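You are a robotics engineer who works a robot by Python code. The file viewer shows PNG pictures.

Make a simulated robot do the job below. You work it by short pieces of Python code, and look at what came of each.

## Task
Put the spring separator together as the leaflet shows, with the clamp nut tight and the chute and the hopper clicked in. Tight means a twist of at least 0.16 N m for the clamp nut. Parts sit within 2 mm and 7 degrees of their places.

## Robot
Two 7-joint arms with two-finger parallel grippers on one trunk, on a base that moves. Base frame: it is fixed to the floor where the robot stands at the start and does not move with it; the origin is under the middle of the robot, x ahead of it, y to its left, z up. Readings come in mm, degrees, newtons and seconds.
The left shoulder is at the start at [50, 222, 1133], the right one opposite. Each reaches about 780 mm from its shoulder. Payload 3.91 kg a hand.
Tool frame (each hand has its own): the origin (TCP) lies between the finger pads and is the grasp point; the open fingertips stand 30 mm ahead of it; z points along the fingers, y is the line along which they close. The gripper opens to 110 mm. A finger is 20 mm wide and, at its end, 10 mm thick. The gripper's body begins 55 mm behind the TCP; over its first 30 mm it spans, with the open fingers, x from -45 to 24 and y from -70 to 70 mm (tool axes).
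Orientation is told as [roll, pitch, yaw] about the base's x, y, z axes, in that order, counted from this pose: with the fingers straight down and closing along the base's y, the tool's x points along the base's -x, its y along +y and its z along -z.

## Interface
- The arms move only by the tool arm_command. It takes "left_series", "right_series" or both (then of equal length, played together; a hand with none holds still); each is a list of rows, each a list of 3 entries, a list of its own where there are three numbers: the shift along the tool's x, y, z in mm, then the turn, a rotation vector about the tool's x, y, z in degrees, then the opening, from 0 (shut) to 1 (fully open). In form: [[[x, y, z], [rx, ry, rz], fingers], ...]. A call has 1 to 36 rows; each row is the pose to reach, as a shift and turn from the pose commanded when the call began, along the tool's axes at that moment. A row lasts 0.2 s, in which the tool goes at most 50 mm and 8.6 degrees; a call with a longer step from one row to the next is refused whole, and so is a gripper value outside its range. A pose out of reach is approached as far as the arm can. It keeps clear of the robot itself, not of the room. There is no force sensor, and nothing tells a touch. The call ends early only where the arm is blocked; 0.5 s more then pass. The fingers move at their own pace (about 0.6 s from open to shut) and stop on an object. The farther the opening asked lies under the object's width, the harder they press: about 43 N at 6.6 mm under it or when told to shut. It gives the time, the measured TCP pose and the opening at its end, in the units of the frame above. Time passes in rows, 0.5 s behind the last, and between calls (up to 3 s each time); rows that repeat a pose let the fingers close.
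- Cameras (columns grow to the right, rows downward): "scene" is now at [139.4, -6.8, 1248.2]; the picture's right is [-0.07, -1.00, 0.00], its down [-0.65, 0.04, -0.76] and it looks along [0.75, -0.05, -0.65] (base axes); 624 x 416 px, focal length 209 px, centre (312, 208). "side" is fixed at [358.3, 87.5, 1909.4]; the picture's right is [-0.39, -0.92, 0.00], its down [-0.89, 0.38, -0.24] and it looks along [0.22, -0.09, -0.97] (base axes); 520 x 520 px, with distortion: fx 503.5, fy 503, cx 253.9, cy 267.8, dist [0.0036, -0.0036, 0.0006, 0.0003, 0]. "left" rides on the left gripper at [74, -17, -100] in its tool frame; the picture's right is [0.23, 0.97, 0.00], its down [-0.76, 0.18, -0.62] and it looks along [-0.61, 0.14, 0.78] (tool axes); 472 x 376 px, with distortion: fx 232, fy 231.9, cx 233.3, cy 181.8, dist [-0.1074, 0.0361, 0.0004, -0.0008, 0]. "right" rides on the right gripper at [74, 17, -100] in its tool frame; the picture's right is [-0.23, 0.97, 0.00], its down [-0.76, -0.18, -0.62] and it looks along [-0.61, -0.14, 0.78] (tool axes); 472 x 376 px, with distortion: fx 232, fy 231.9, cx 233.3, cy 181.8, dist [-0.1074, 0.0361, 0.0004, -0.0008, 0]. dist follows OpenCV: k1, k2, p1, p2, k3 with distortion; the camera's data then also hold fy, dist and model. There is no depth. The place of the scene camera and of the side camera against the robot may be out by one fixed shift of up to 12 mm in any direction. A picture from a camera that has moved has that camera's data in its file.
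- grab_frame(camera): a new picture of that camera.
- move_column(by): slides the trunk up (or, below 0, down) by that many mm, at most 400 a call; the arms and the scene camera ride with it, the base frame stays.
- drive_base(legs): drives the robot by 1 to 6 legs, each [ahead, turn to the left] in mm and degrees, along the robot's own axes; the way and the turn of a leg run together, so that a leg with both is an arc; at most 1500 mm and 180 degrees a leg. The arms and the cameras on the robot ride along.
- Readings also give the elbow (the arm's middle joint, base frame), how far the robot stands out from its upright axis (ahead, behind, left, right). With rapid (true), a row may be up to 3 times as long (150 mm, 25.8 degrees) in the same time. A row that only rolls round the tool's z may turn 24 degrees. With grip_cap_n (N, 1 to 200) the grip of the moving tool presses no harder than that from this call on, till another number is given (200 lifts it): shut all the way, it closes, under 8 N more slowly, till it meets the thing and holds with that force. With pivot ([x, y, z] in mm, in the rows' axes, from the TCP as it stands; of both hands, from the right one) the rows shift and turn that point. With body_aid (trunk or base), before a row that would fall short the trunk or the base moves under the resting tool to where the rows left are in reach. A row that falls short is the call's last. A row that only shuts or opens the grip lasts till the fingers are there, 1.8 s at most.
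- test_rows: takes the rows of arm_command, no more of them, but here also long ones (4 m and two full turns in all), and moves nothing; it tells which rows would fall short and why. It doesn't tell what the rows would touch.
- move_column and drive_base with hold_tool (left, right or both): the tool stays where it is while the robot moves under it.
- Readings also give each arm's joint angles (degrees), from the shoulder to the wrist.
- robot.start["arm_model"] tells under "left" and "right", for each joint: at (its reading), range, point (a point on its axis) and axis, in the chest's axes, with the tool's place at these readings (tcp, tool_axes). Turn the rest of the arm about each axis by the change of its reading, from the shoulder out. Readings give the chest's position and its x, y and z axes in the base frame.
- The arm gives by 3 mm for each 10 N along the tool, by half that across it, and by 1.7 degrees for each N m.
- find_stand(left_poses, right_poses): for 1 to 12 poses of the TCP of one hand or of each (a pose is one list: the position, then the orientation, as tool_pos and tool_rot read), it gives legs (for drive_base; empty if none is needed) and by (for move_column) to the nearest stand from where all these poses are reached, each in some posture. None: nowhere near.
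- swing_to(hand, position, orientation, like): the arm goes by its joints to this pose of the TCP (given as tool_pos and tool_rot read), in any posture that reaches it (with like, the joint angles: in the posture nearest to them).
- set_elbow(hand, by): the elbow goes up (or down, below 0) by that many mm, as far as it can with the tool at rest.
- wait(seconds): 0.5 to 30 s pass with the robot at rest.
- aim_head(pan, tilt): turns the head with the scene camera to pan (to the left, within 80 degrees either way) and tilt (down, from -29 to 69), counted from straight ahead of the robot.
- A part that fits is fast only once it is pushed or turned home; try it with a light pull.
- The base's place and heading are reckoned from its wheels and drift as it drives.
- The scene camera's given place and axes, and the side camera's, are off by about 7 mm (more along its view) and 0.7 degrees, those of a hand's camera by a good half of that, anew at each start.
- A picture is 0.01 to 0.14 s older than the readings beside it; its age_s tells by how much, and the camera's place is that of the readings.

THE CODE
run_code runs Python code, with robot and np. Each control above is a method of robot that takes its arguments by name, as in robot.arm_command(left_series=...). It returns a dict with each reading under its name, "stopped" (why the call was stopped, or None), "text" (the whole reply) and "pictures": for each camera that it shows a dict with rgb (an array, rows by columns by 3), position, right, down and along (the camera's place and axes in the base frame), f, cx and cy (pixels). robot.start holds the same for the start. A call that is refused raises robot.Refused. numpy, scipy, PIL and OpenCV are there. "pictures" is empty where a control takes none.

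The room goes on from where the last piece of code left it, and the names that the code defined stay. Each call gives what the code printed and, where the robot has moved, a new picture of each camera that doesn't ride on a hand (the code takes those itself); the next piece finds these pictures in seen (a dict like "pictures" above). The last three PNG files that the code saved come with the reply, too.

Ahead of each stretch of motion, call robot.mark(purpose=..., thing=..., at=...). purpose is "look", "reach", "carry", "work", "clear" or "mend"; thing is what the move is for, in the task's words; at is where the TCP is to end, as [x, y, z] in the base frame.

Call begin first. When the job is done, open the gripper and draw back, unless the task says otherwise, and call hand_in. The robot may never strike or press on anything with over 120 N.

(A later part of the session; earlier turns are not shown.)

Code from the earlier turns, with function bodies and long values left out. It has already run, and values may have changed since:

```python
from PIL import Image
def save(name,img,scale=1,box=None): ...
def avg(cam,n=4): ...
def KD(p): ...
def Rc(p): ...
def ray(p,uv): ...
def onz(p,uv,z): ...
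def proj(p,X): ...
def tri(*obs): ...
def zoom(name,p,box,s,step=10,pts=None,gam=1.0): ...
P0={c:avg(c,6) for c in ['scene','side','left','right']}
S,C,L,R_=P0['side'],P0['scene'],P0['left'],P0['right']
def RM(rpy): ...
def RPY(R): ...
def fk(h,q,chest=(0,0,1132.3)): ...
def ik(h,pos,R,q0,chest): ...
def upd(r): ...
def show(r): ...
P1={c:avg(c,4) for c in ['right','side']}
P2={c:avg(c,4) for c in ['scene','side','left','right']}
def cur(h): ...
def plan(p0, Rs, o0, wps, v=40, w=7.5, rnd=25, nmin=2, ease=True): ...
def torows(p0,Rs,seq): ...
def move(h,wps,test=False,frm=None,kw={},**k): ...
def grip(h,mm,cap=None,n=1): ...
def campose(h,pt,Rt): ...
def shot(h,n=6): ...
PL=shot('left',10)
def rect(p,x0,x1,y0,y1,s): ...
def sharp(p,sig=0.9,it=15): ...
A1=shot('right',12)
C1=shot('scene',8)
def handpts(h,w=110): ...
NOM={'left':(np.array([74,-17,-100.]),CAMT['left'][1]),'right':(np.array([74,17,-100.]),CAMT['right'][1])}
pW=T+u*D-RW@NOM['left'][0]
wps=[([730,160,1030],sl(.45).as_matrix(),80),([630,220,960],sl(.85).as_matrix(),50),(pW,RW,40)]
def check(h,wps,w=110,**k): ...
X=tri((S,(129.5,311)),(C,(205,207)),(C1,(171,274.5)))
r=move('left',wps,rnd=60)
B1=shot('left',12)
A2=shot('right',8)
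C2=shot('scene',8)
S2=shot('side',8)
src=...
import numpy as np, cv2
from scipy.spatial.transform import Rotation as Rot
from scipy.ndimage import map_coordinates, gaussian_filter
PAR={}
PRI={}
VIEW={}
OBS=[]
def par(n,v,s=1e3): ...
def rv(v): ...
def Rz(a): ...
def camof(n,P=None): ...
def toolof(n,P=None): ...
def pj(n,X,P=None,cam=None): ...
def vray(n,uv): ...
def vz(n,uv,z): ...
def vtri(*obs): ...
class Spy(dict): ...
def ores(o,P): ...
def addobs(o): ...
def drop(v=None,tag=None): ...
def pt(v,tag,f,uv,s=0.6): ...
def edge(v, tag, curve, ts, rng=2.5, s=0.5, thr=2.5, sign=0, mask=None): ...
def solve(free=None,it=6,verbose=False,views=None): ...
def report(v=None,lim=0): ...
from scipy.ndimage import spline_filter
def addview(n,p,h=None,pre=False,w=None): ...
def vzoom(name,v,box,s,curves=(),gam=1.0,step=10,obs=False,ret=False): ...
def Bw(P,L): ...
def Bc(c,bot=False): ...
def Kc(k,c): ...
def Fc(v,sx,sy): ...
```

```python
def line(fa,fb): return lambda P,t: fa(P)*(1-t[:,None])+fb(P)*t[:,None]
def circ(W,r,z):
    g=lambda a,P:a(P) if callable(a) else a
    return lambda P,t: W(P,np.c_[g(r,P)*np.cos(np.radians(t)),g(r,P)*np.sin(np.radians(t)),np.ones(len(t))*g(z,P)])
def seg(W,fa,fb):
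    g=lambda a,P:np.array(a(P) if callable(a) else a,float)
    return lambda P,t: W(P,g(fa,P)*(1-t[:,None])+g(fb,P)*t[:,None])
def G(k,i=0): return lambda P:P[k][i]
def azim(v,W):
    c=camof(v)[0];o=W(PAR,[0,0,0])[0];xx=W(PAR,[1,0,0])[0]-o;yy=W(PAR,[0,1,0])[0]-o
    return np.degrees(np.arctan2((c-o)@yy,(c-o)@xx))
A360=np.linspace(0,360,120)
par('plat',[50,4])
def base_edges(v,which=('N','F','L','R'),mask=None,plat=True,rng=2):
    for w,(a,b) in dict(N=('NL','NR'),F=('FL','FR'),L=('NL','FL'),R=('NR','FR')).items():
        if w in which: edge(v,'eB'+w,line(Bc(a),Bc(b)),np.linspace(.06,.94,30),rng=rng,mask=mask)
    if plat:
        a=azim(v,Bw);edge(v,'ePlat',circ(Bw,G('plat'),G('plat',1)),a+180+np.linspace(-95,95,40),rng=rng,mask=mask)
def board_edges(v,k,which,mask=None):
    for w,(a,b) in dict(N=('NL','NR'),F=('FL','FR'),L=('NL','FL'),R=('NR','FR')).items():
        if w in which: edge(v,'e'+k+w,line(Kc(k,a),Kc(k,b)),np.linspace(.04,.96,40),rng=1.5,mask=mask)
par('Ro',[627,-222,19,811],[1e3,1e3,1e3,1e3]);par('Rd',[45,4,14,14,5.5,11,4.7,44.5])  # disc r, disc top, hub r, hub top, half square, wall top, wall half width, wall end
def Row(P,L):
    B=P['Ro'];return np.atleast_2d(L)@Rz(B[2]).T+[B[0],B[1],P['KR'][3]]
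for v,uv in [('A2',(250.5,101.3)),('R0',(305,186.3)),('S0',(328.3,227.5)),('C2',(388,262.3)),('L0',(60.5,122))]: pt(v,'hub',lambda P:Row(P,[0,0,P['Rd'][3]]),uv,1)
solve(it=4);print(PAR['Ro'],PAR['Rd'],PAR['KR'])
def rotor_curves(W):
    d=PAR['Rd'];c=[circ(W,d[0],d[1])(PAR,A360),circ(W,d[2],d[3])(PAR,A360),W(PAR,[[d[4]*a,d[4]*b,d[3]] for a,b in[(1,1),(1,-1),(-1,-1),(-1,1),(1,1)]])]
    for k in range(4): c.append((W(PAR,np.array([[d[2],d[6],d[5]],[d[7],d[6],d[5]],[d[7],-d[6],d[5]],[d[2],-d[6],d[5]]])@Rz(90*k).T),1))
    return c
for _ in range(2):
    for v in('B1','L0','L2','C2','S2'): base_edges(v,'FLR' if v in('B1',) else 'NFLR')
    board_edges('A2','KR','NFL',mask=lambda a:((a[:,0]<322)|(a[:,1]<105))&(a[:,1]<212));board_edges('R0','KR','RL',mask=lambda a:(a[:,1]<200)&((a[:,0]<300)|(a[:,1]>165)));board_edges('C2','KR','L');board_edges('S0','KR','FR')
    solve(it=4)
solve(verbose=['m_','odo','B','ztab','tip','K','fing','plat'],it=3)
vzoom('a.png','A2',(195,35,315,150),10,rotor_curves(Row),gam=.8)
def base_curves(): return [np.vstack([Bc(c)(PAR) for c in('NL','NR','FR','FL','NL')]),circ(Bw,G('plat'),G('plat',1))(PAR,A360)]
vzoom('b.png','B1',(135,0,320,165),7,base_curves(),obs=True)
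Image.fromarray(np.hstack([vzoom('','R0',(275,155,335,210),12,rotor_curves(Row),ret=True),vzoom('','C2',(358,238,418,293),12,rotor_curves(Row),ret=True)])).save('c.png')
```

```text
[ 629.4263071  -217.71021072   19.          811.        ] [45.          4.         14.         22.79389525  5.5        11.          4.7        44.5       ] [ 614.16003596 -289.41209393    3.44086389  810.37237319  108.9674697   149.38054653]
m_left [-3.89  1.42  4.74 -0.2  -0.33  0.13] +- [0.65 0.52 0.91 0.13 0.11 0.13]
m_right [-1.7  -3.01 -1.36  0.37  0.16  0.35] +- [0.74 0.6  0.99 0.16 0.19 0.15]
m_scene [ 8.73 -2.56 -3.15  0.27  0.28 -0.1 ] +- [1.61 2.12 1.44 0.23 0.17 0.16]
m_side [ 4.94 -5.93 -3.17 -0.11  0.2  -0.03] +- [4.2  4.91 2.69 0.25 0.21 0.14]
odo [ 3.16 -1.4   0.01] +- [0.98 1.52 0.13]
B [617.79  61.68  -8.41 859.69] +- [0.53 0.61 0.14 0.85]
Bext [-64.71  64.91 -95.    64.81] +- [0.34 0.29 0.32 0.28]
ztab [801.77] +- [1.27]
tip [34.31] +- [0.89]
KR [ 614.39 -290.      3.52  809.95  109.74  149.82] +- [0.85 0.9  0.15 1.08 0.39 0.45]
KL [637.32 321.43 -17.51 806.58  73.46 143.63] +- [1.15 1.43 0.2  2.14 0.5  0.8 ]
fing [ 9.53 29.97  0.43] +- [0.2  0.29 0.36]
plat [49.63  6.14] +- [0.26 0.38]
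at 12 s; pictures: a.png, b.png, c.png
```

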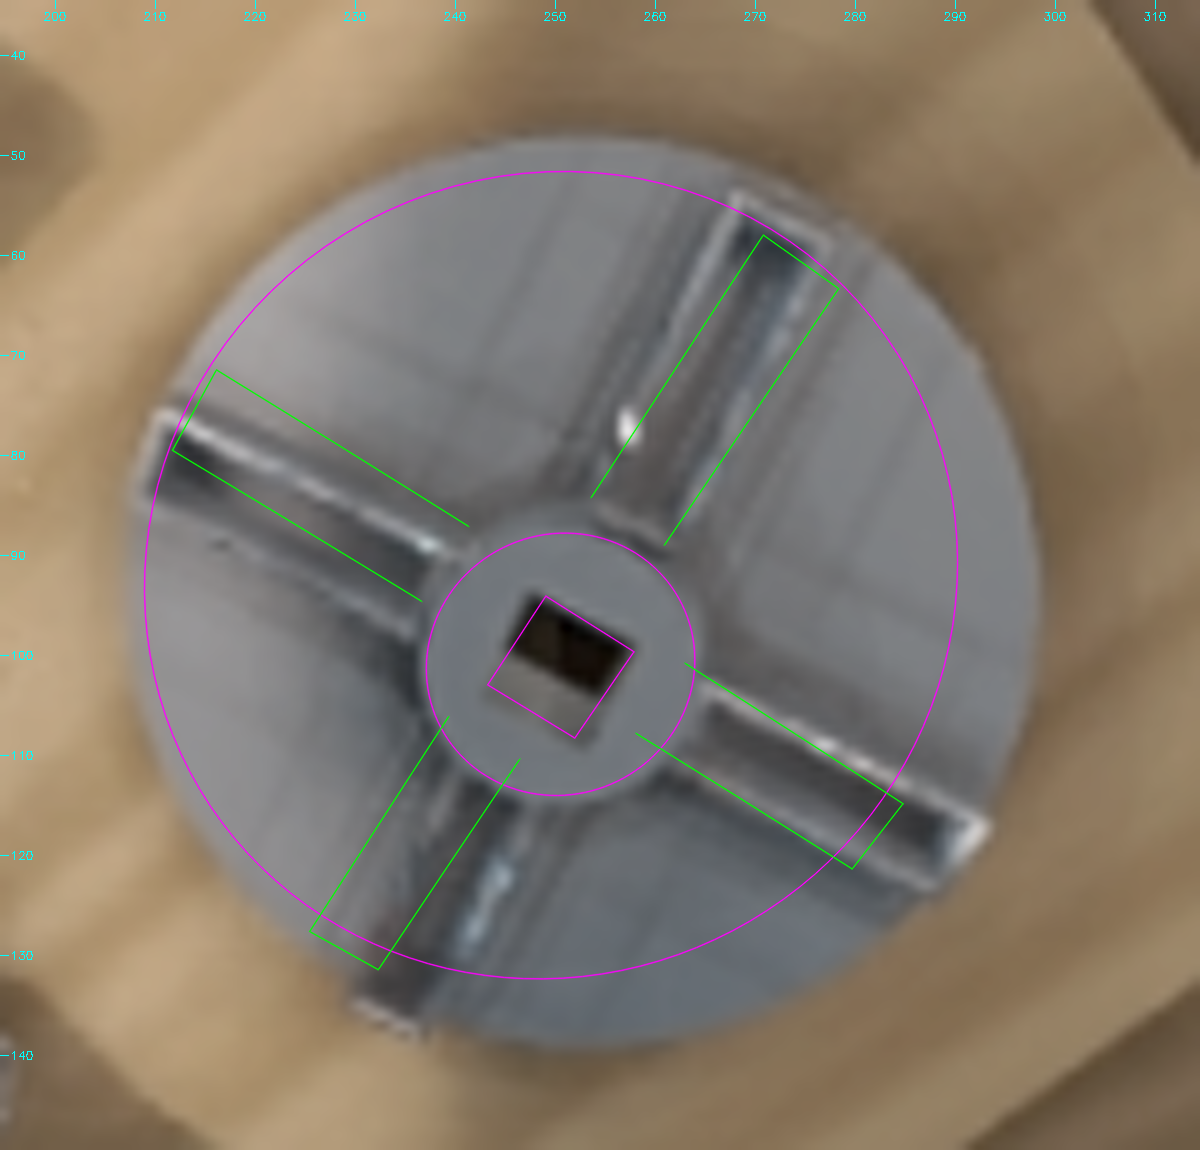

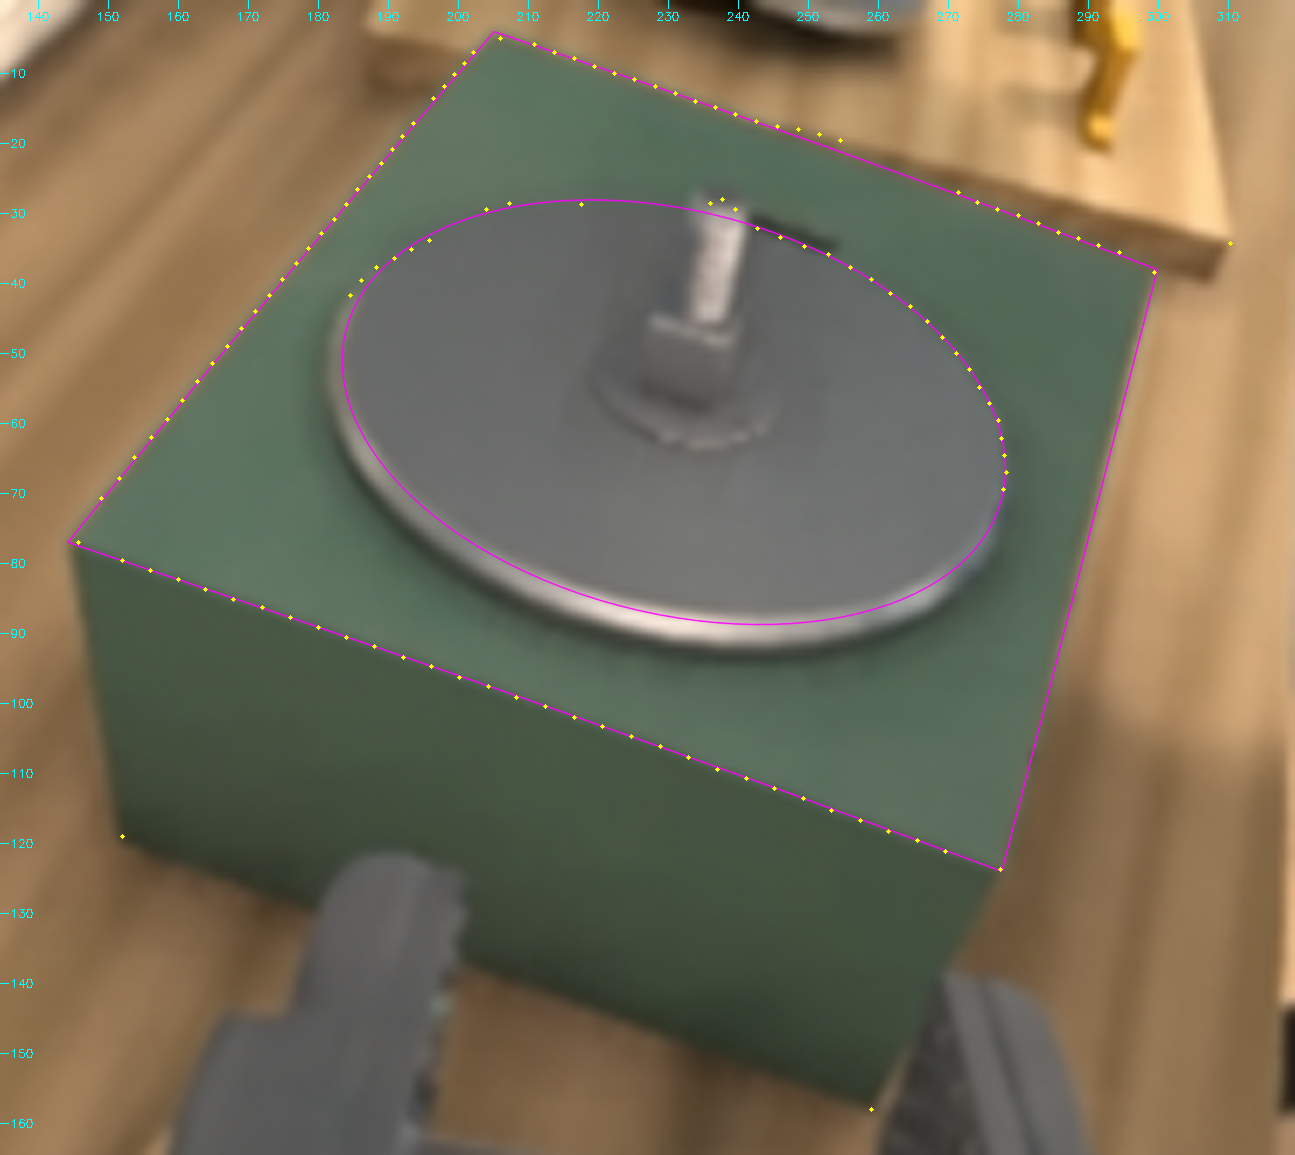

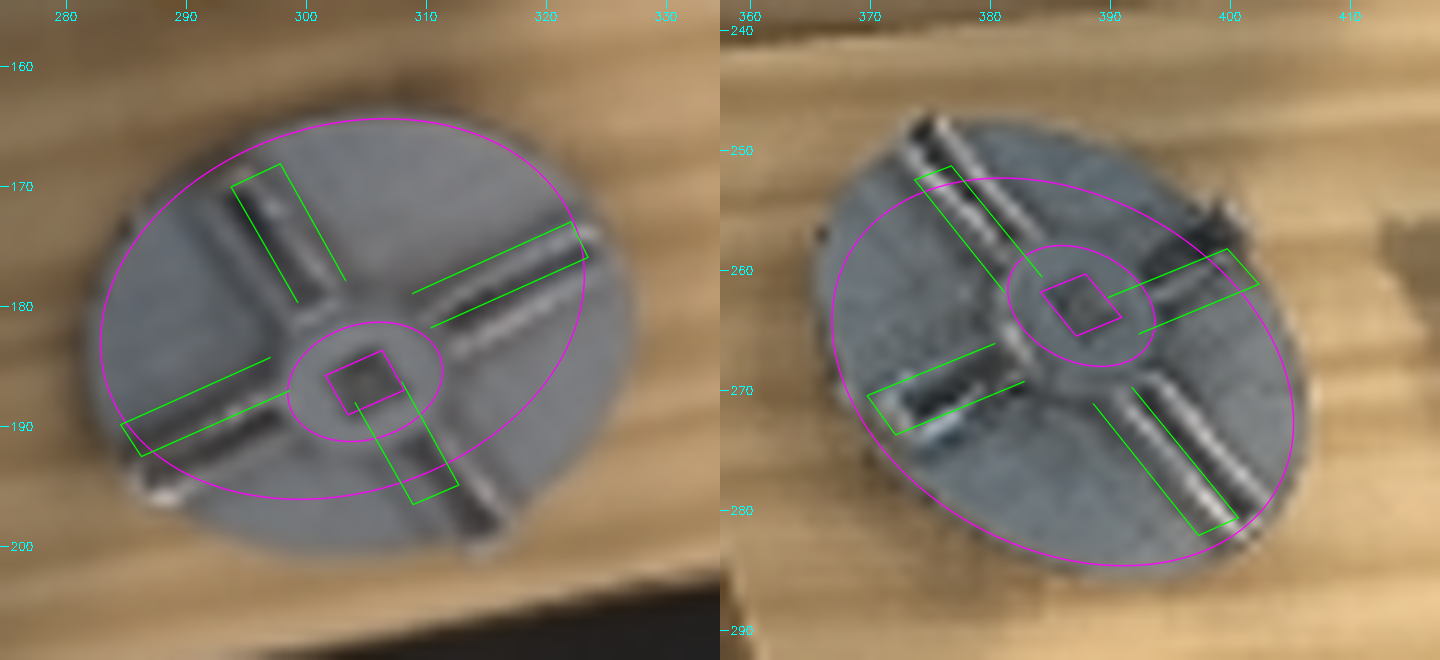

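```python
PAR['Ro'][2]=26;PAR['Rd'][:]=[48,14,15,23,6,21,5.2,47.5]
def wallend(W,k,sy): return lambda P:W(P,np.array([[P['Rd'][7],sy*P['Rd'][6],P['Rd'][5]]])@Rz(90*k).T)
def match(v,uvs,cands,tag,s=.7):
    for uv in uvs:
        k=min(cands,key=lambda c:np.linalg.norm(pj(v,cands[c](PAR))[0]-uv));pt(v,tag+str(k),cands[k],uv,s)
ce={(k,sy):wallend(Row,k,sy) for k in range(4) for sy in(-1,1)}
match('A2',[(267.8,53.3),(277.8,58.3),(210.5,75.2),(207.5,84),(229.5,134.7),(236.8,138.3),(293.7,117),(288,124)],ce,'we')
cm={k:(lambda k:lambda P:Row(P,np.array([[P['Rd'][7],0,P['Rd'][5]]])@Rz(90*k).T))(k) for k in range(4)}
match('R0',[(293.3,168.7),(324.3,175),(315.3,200),(286.5,195.3)],cm,'wm');match('C2',[(374,247.3),(401,255.3),(402.5,281.3),(372.3,272.8)],cm,'wm',1)
cs={(a,b):(lambda a,b:lambda P:Row(P,[a*P['Rd'][4],b*P['Rd'][4],P['Rd'][3]]))(a,b) for a in(-1,1) for b in(-1,1)}
match('A2',[(247.6,93.7),(258,99.2),(253.2,109.5),(242.8,104)],cs,'sq',.5)
solve(it=4)
for rng in(3,2,1.5):
    for v in('A2','R0','L0','C2','S0','S2'):
        if v=='S2':continue
        a=azim(v,Row);edge(v,'eDisc',circ(Row,G('Rd',0),G('Rd',1)),a+180+np.linspace(-100,100,40) if v not in('A2','S0') else np.linspace(0,355,60),rng=rng)
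    edge('A2','eHub',circ(Row,G('Rd',2),G('Rd',3)),np.linspace(0,355,60),rng=rng)
    solve(it=3)
solve(verbose=['m_','B','R','K','plat'],it=3)
vzoom('a.png','A2',(195,35,315,150),10,rotor_curves(Row),gam=.8)
Image.fromarray(np.hstack([vzoom('','R0',(275,155,335,210),12,rotor_curves(Row),ret=True),vzoom('','C2',(358,238,418,293),12,rotor_curves(Row),ret=True)])).save('c.png')
vzoom('b.png','B1',(215,0,315,30),12,rotor_curves(Row),gam=.7)
```

```text
m_left [-3.89  1.39  4.69 -0.22 -0.32  0.15] +- [0.65 0.5  0.91 0.12 0.11 0.13]
m_right [-1.87 -2.77 -1.54  0.44  0.23  0.39] +- [0.7  0.57 0.96 0.15 0.17 0.14]
m_scene [ 8.69 -2.75 -3.21  0.24  0.29 -0.07] +- [1.57 2.05 1.4  0.22 0.17 0.16]
m_side [ 4.06 -6.36 -3.56 -0.14  0.25  0.02] +- [4.11 4.86 2.61 0.25 0.21 0.13]
B [617.73  61.74  -8.44 859.7 ] +- [0.53 0.59 0.14 0.84]
Bext [-64.7   64.91 -95.01  64.81] +- [0.33 0.29 0.32 0.27]
KR [ 614.   -290.12    3.48  809.95  109.73  149.88] +- [0.82 0.85 0.15 1.07 0.37 0.41]
KL [637.36 321.51 -17.54 806.6   73.47 143.67] +- [1.14 1.42 0.2  2.11 0.49 0.79]
plat [49.63  6.14] +- [0.26 0.38]
Ro [ 629.74 -218.21   25.41  811.  ] +- [   0.72    0.69    0.32 1000.  ]
Rd [48.06  2.93 14.63 22.68  6.1  18.91  5.01 48.42] +- [0.26 1.16 0.2  1.2  0.19 1.16 0.26 0.33]
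at 12 s; pictures: a.png, c.png, b.png
```

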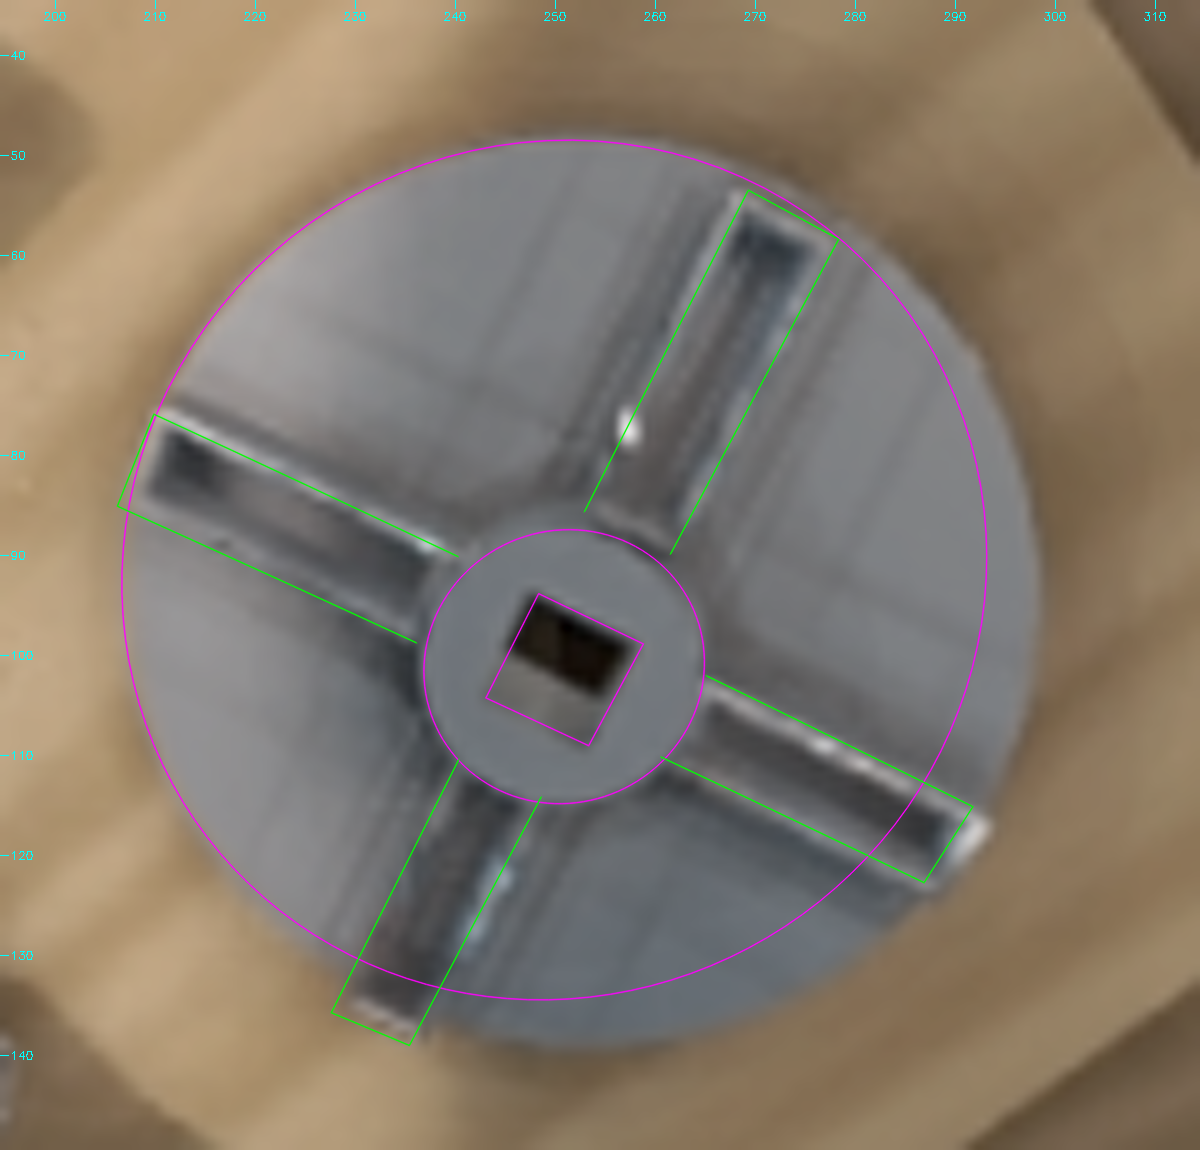

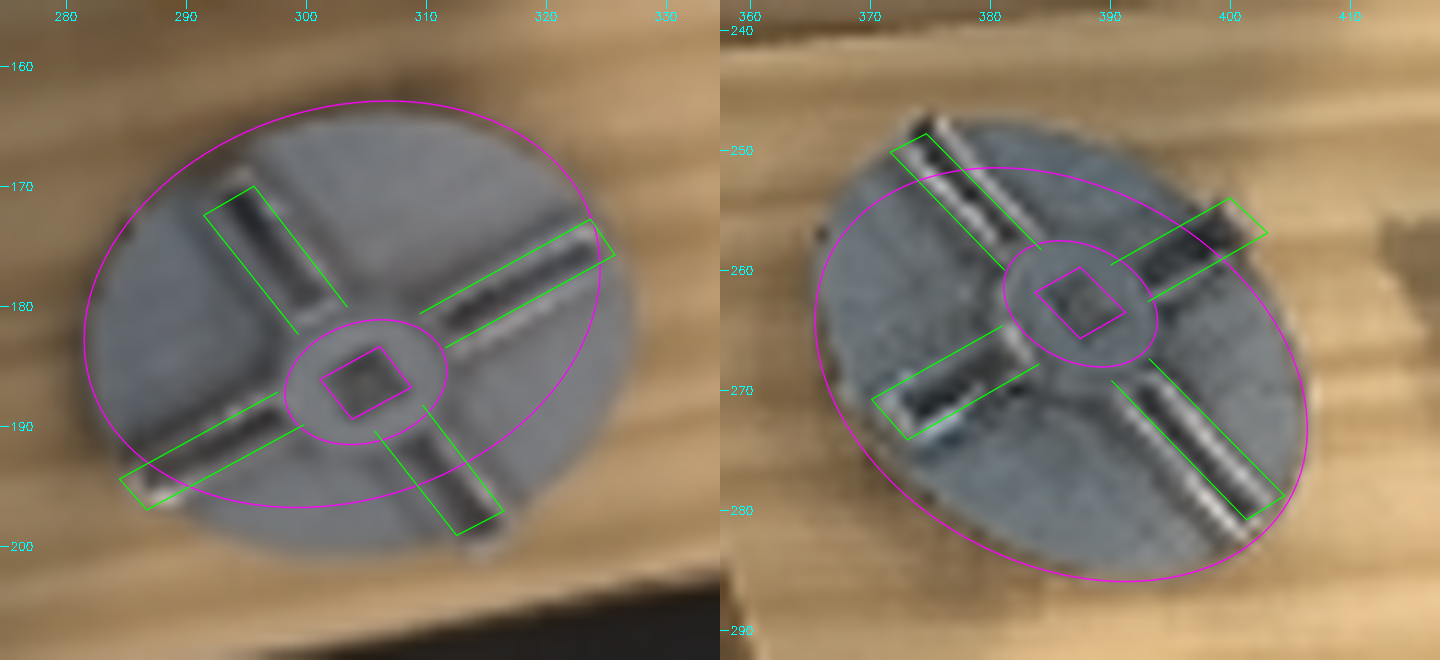

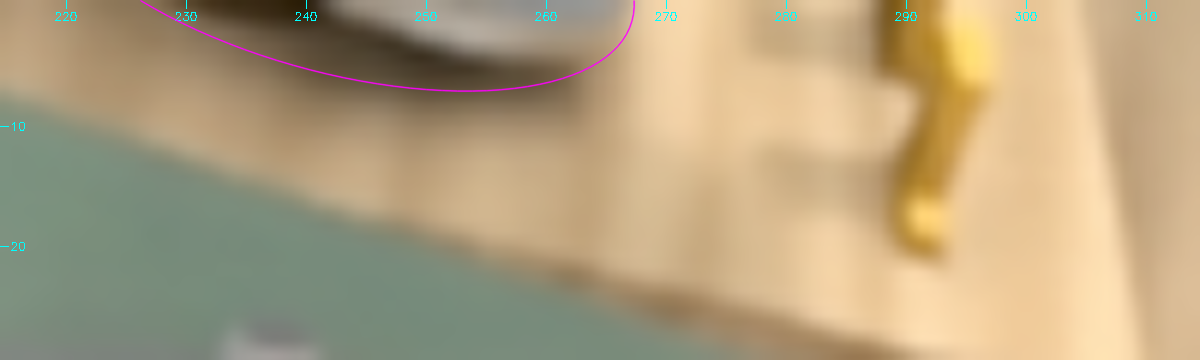

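```python
par('Ro',[629.5,-218,26,822,0,0],[1e3,1e3,1e3,1e3,30,30]);par('Rd',[48,0,14.7,10,6,6,5,47.5],[1e3,1e-3,1e3,1e3,1e3,1e3,1e3,1e3])
def RoR(B): return rv([B[4],B[5],0])@Rz(B[2])
def Row(P,L):
    B=P['Ro'];return np.atleast_2d(L)@RoR(B).T+[B[0],B[1],B[3]]
drop(tag='eDisc');drop(tag='eHub')
for o in list(OBS):
    if 'Ro' in o['dep']: addobs(o)
ce={(k,sy):wallend(Row,k,sy) for k in range(4) for sy in(-1,1)}
drop(tag='we');drop(tag='wm')
match('A2',[(267.8,53.3),(277.8,58.3),(210.5,75.2),(207.5,84),(229.5,134.7),(236.8,138.3),(293.7,117),(288,124)],ce,'we')
match('R0',[(293.3,168.7),(324.3,175),(315.3,200),(286.5,195.3)],cm,'wm');match('C2',[(374,247.3),(401,255.3),(402.5,281.3),(372.3,272.8)],cm,'wm',1)
solve(it=5,verbose=['R'])
for rng in(3.5,2,1.5):
    for v in('A2','R0','L0','C2','S0'):
        a=azim(v,Row);edge(v,'eDisc',circ(Row,G('Rd',0),G('Rd',1)),a+180+np.linspace(-100,100,40) if v not in('A2','S0') else np.linspace(0,355,60),rng=rng)
    edge('A2','eHub',circ(Row,G('Rd',2),G('Rd',3)),np.linspace(0,355,60),rng=rng)
    solve(it=3)
solve(verbose=['m_','B','R','K','plat'],it=3)
vzoom('a.png','A2',(195,35,315,150),10,rotor_curves(Row),gam=.8)
Image.fromarray(np.hstack([vzoom('','R0',(275,155,335,210),12,rotor_curves(Row),ret=True),vzoom('','C2',(358,238,418,293),12,rotor_curves(Row),ret=True)])).save('c.png')
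Image.fromarray(np.hstack([vzoom('','L0',(35,90,95,150),12,rotor_curves(Row),ret=True),vzoom('','C0',(334,178,394,238),12,rotor_curves(Row),ret=True)])).save('b.png')
```

```text
Ro [ 630.65 -217.13   27.09  822.92    7.46   -7.02] +- [ 70.38  74.73   0.39 568.15   1.27   1.16]
Rd [48.    0.   14.7  10.47  6.09  6.09  5.   48.27] +- [1000.      0.   1000.    577.35    0.19  577.35    0.26    0.42]
m_left [-3.9   1.27  4.75 -0.24 -0.33  0.11] +- [0.65 0.5  0.91 0.12 0.11 0.13]
m_right [-1.44 -3.07 -1.46  0.36  0.1   0.33] +- [0.69 0.58 0.95 0.16 0.17 0.14]
m_scene [ 8.68 -2.66 -3.13  0.27  0.27 -0.12] +- [1.56 2.05 1.39 0.22 0.17 0.15]
m_side [ 4.36 -6.08 -3.6  -0.11  0.23 -0.04] +- [4.09 4.84 2.61 0.25 0.21 0.13]
B [617.81  61.74  -8.39 859.76] +- [0.53 0.59 0.14 0.84]
Bext [-64.69  64.88 -94.98  64.8 ] +- [0.33 0.29 0.32 0.27]
KR [ 614.44 -290.08    3.54  810.09  109.76  149.94] +- [0.82 0.86 0.15 1.06 0.37 0.42]
KL [637.22 321.47 -17.49 806.72  73.45 143.64] +- [1.14 1.42 0.2  2.11 0.49 0.79]
plat [49.62  6.14] +- [0.26 0.38]
Ro [ 630.4  -216.97   26.95  822.91    6.69   -6.32] +- [0.71 0.69 0.34 1.3  0.68 0.65]
Rd [49.28 -0.   14.56 11.28  6.07  6.83  4.99 48.15] +- [0.26 0.   0.21 1.02 0.19 0.92 0.26 0.35]
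at 12 s; pictures: a.png, c.png, b.png
```

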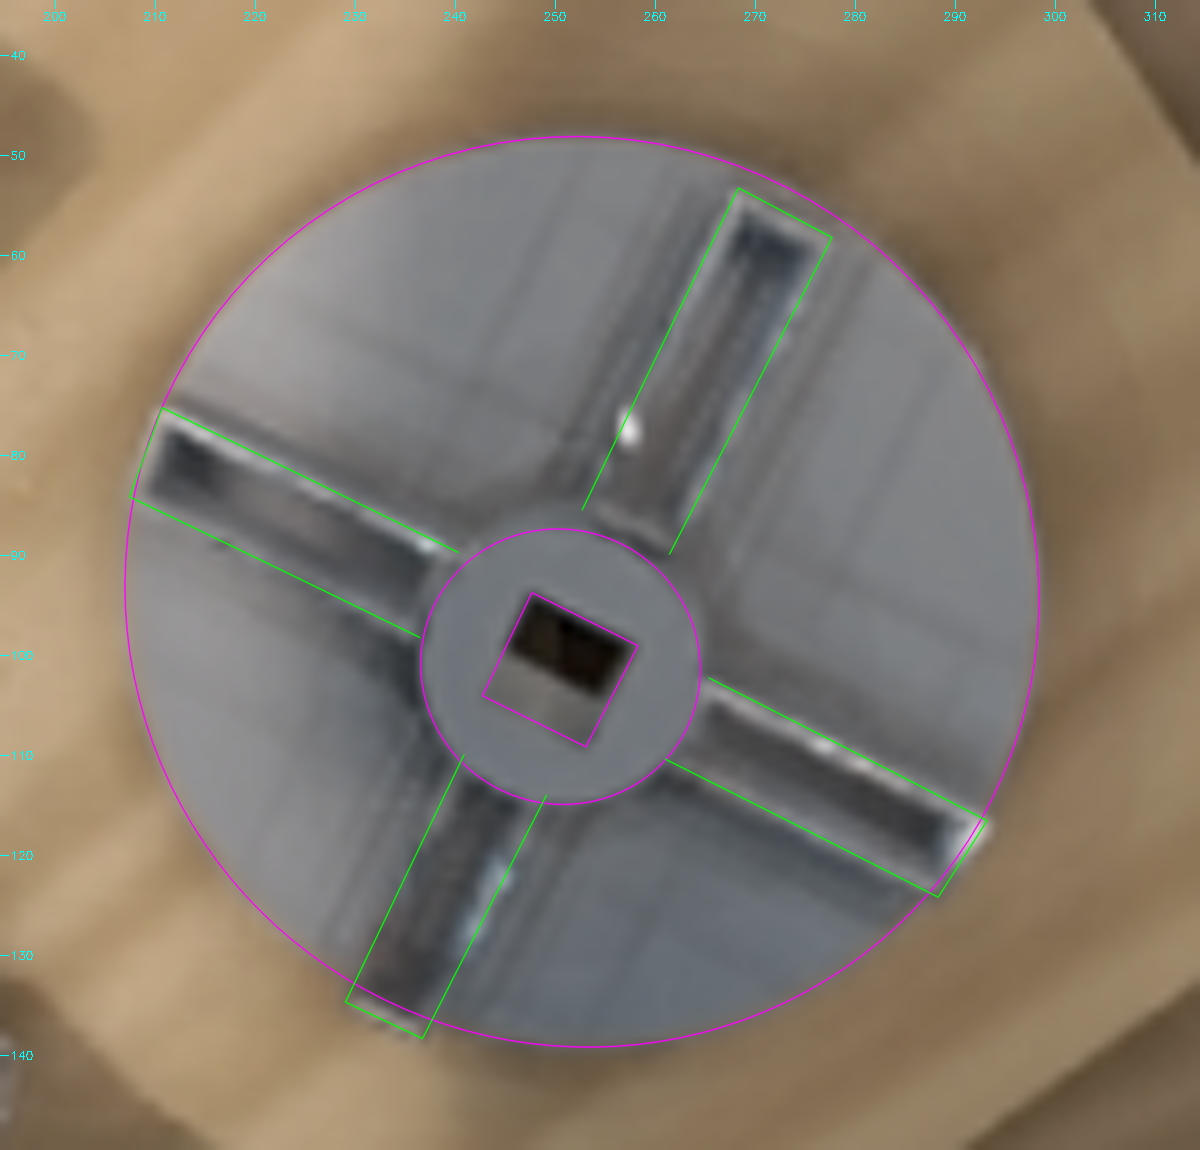

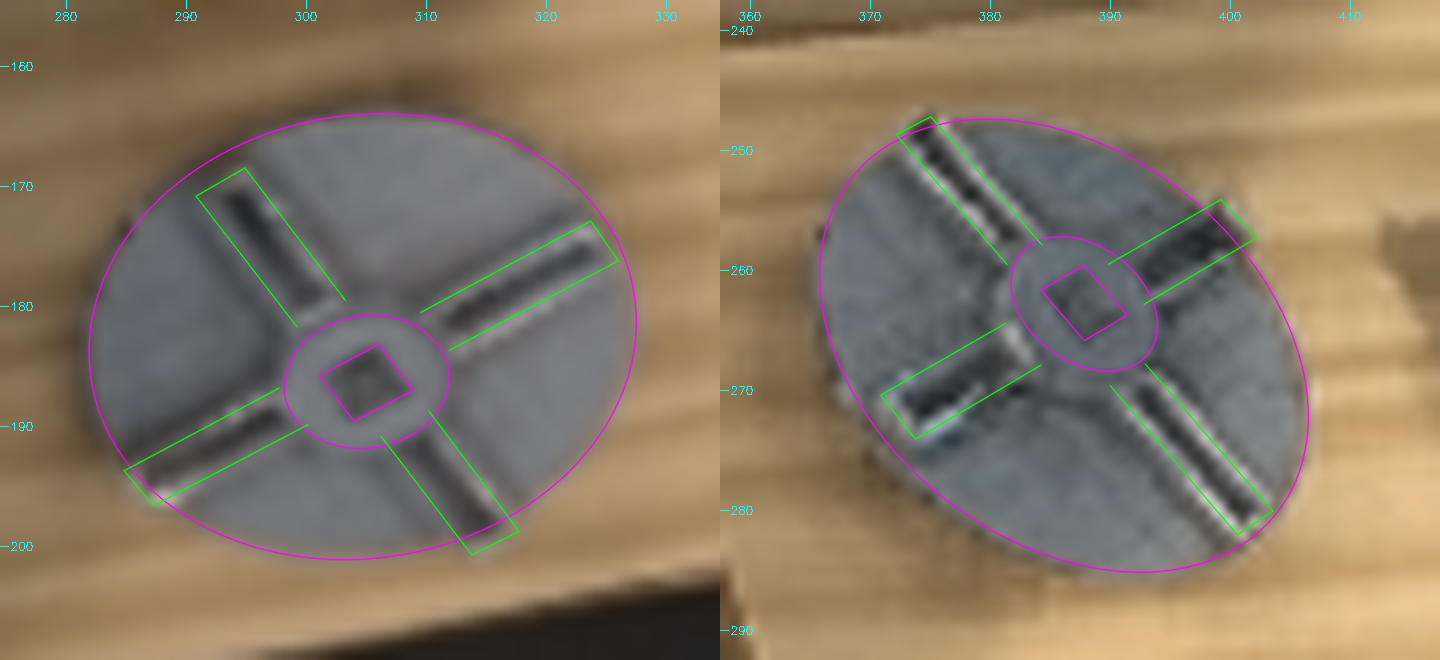

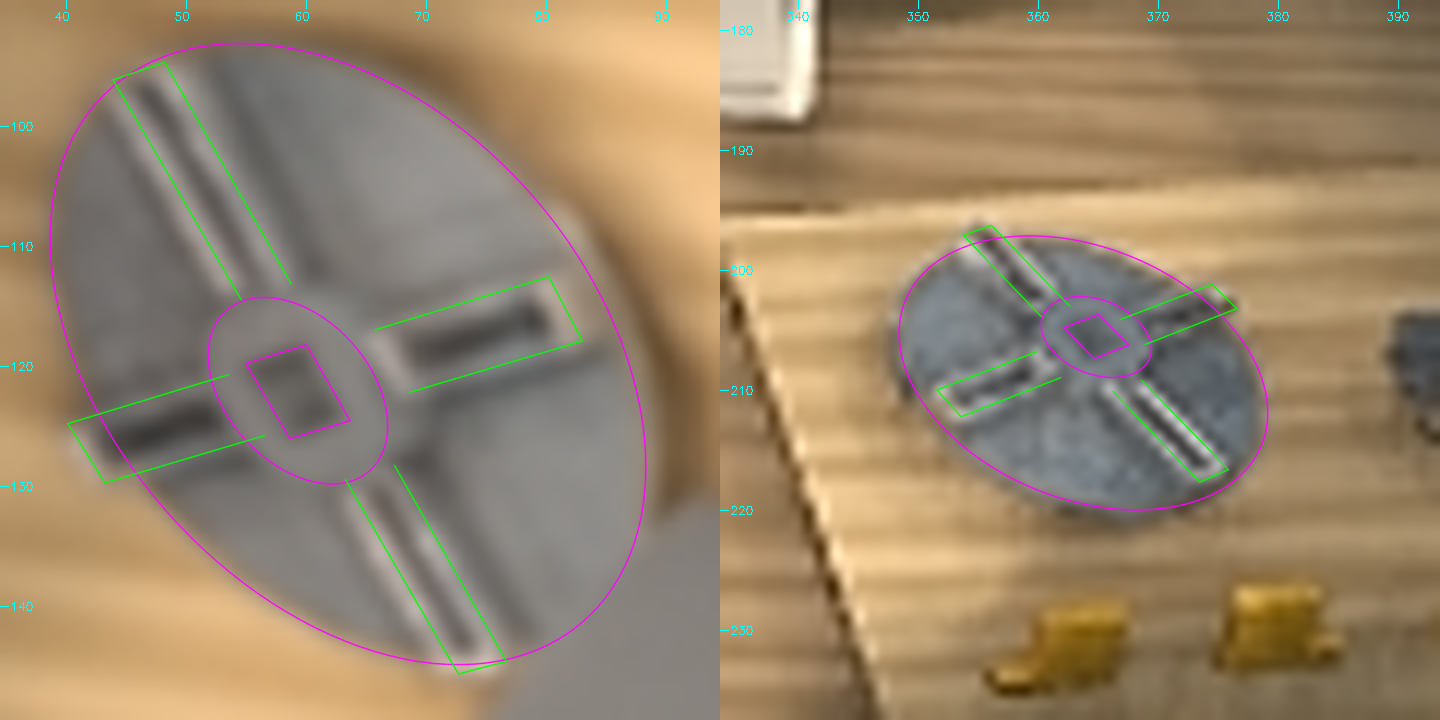

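```python
def rotor_grasp(hgt):
    B=PAR['Ro'];Rr=RoR(B);return Row(PAR,[0,0,30+hgt])[0],Rr@RM([0,0,-45])
pg,Rg=rotor_grasp(32);print(pg,RPY(Rg))
robot.mark(purpose='reach',thing='rotor',at=[float(x) for x in rotor_grasp(1.2)[0]])
r=move('right',[(pg,Rg,50)],v=25)
addview('A3',shot('right',10));addview('C3',shot('scene',6))
vzoom('a.png','A3',(130,30,350,230),6,rotor_curves(Row),gam=.8)
vzoom('b.png','A3',(0,0,472,240),3,step=20)
```

```text
[ 623.59250488 -224.18061604  884.11422465] [  8.33519135  -3.91839445 -18.33778774]
right rows 5 stopped None t 13.8 [623.9, -225.4, 883.7] [8.4, -3.7, -18.3] w 50.2 err [ 0.3 -1.2 -0.4] q [86.1, 60.3, -97.8, 115.6, -98.0, 71.7, -105.6]
A3 cam-tool [1.3 0.2 0.6] [-0.11 -0.09 -0.13]
at 14 s; pictures: scene, side, a.png, b.png
```

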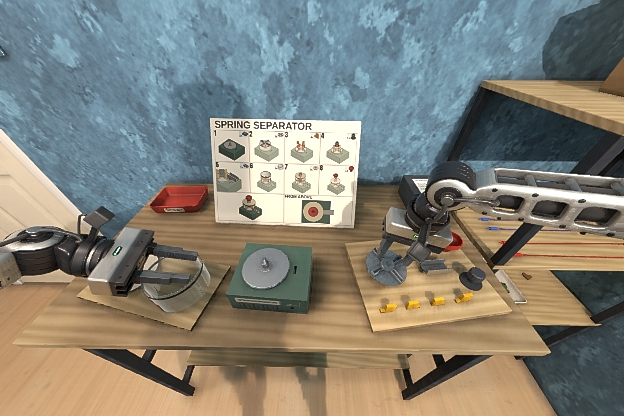

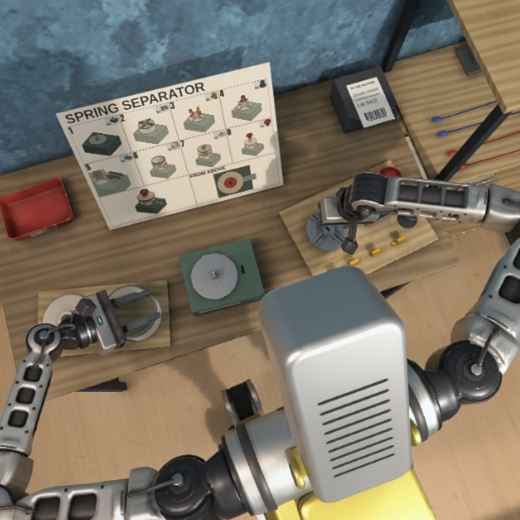

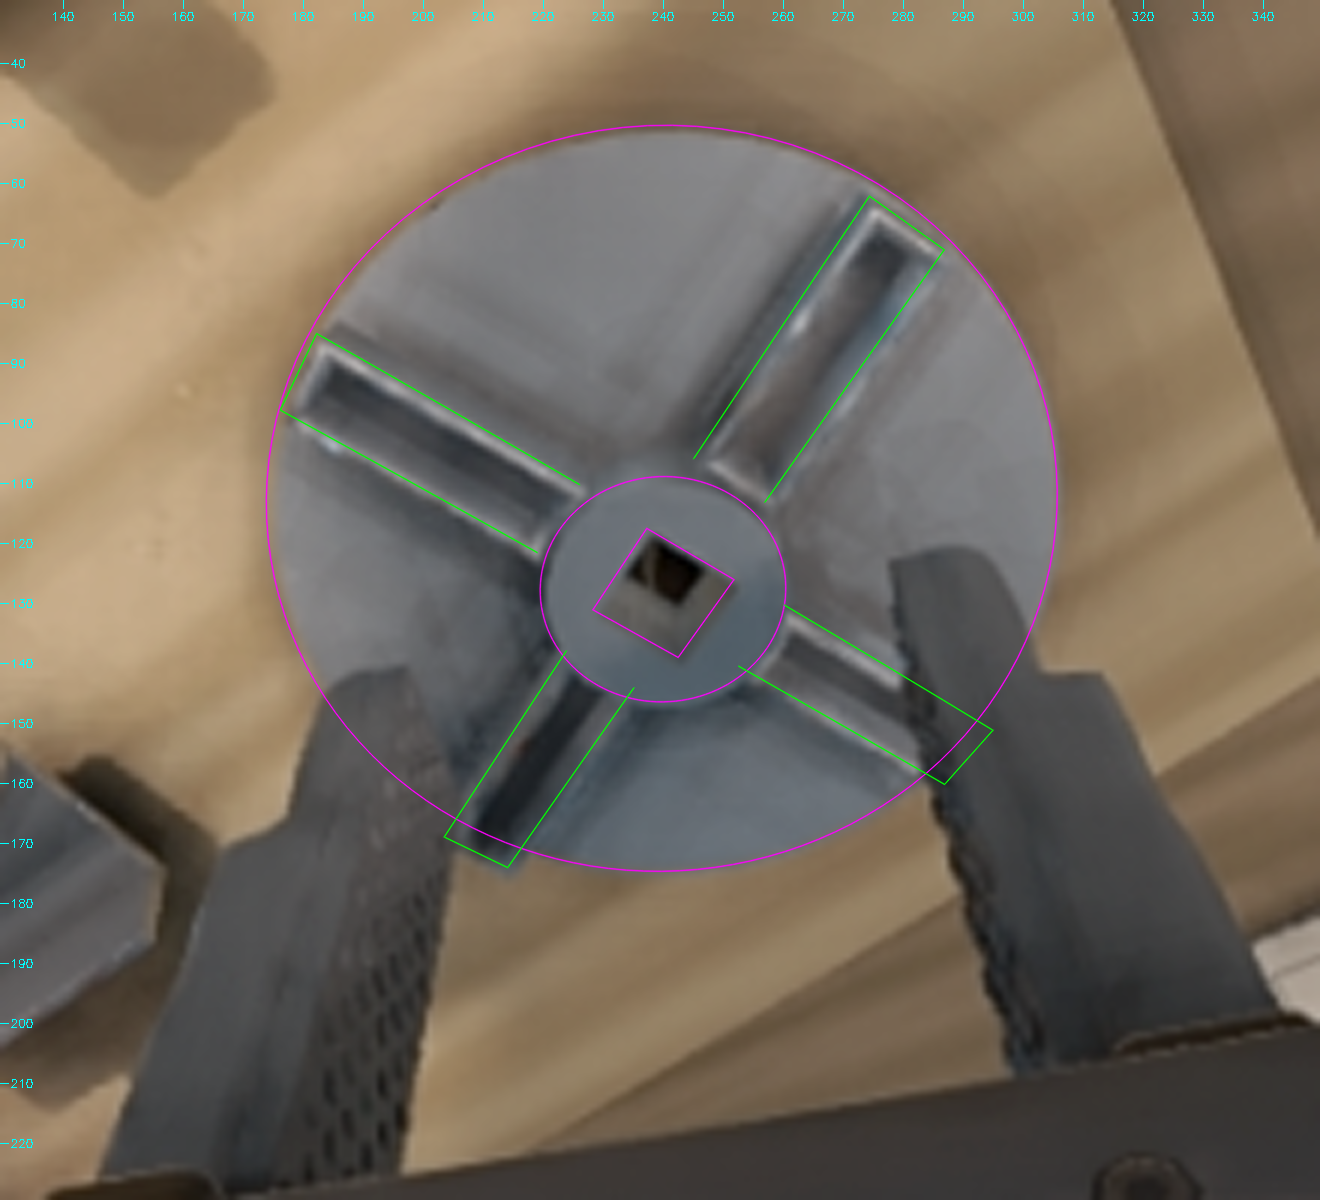

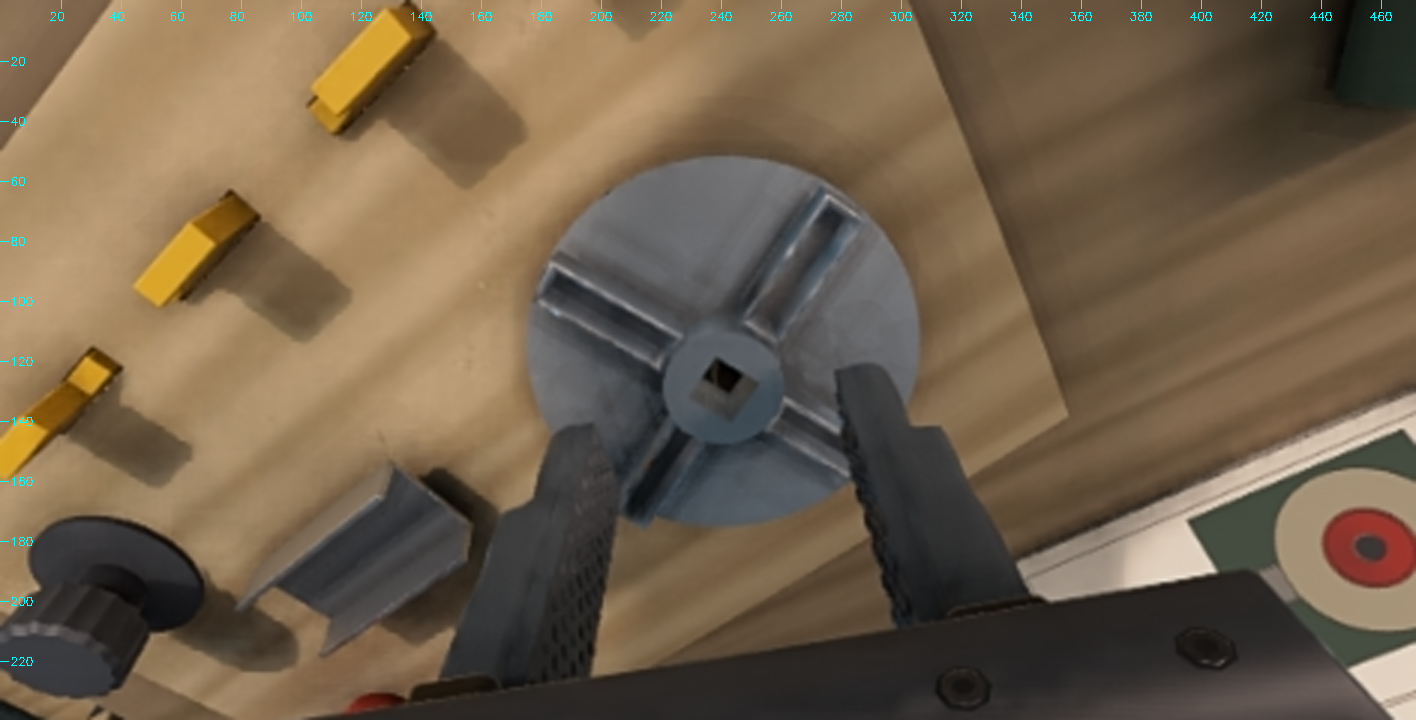

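```python
def fingermask(v,grow=3):
    # True where the picture is not hidden by this camera's own gripper
    t,R=toolof(v);w=VIEW[v]['w'];m=np.zeros(VIEW[v]['rgb'].shape[:2],np.uint8)
    for s in(-1,1):
        for (y1,z0,z1) in((11.5,31,0),(20,2,-50)):
            q=pj(v,t+np.array([[x,s*(w/2+y),z] for x in(-11,11) for y in(-1,y1) for z in(z0,z1)])@R.T)
            cv2.fillConvexPoly(m,cv2.convexHull(q.astype(np.int32)),1)
    pl=[(0,240),(100,238),(405,190),(420,188),(472,230),(472,376),(0,376)]
    if VIEW[v]['h']=='left': pl=[(0,185),(40,185),(400,245),(472,245),(472,376),(0,376)]
    cv2.fillPoly(m,[np.array(pl,np.int32)],1)
    m=cv2.dilate(m,np.ones((2*grow+1,2*grow+1),np.uint8))
    return lambda a:m[np.clip(a[:,1].astype(int),0,m.shape[0]-1),np.clip(a[:,0].astype(int),0,m.shape[1]-1)]==0
match('A3',[(274.7,63.3),(287,71.5),(183,85.8),(177.5,98.8),(214.7,175)],ce,'we',.6)
match('A3',[(237.9,118),(252.7,126.5),(243.3,139.8),(229,131.7)],cs,'sq',.5)
pt('A3','KRFL',Kc('KR','FL'),(355.5,137.5))
for (sx,sy),uv in {(1,1):(277.7,123.3),(1,-1):(197.2,140.3)}.items(): pt('A3','F%d%d'%(sx,sy),Fc('A3',sx,sy),uv,1)
solve(it=3)
for rng in(2,1.5):
    mk=fingermask('A3')
    edge('A3','eDisc',circ(Row,G('Rd',0),G('Rd',1)),azim('A3',Row)+180+np.linspace(-110,110,70),rng=rng,mask=mk)
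    edge('A3','eHub',circ(Row,G('Rd',2),G('Rd',3)),azim('A3',Row)+180+np.linspace(-110,110,40),rng=rng)
    board_edges('A3','KR','NFL',mask=mk)
    solve(it=3)
solve(verbose=['m_r','B','R','KR','plat','fing','v_A'],it=3);report('A3')
vzoom('a.png','A3',(160,40,320,190),8,rotor_curves(Row),gam=.8)
t,R=toolof('A3');print('rotor in tool',R.T@(Row(PAR,[0,0,0])[0]-t),Rot.from_matrix(R.T@rotor_grasp(0)[1]).as_rotvec(degrees=True))
```

```text
m_right [-1.12 -3.08 -1.81  0.33  0.1   0.34] +- [0.62 0.48 0.88 0.13 0.15 0.14]
v_A2 [ 0.38  0.11 -0.07  0.02 -0.06  0.02] +- [0.35 0.34 0.35 0.08 0.08 0.07]
B [617.86  61.92  -8.37 860.  ] +- [0.5  0.52 0.13 0.77]
Bext [-64.68  64.86 -94.96  64.79] +- [0.33 0.28 0.31 0.27]
KR [ 614.74 -289.85    3.56  810.39  109.77  149.94] +- [0.72 0.63 0.14 0.92 0.33 0.36]
fing [ 9.53 29.97  0.58] +- [0.19 0.29 0.31]
plat [49.6   6.14] +- [0.25 0.38]
Ro [ 630.68 -216.76   27.03  822.6     6.51   -6.73] +- [0.63 0.49 0.24 1.07 0.41 0.42]
Rd [49.31 -0.   14.57 11.9   6.12  7.25  4.93 48.17] +- [0.22 0.   0.14 0.68 0.11 0.71 0.16 0.27]
v_A3 [-0.37 -0.05  0.08 -0.    0.05 -0.04] +- [0.34 0.35 0.34 0.08 0.08 0.08]
A3 we(1, 1) 2 [ 0.2 -0.2]
A3 we(1, -1) 2 [0.2 0.3]
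A3 we(2, -1) 2 [0.2 0.3]
A3 we(2, 1) 2 [-0.2 -0.1]
A3 we(3, 1) 2 [ 0.2 -0.2]
A3 sq(-1, 1) 2 [0.1 0.2]
A3 sq(1, 1) 2 [-0.1  0.3]
A3 sq(1, -1) 2 [0.  0.1]
A3 sq(-1, -1) 2 [-0.   0.2]
A3 KRFL 2 [0.3 0.5]
A3 F11 2 [-0.1 -0.3]
A3 F1-1 2 [ 0.1 -0.2]
A3 eDisc 39 mean 0.03 rms 0.11
A3 eHub 36 mean -0.09 rms 0.41
A3 eKRN 5 mean 0.04 rms 0.05
A3 eKRF 12 mean 0.07 rms 0.12
A3 eKRL 23 mean 0.00 rms 0.06
rotor in tool [ 0.5436055   1.16105845 62.37993915] [ 0.05279952 -0.63610509 -0.21210347]
at 14 s; pictures: a.png
```

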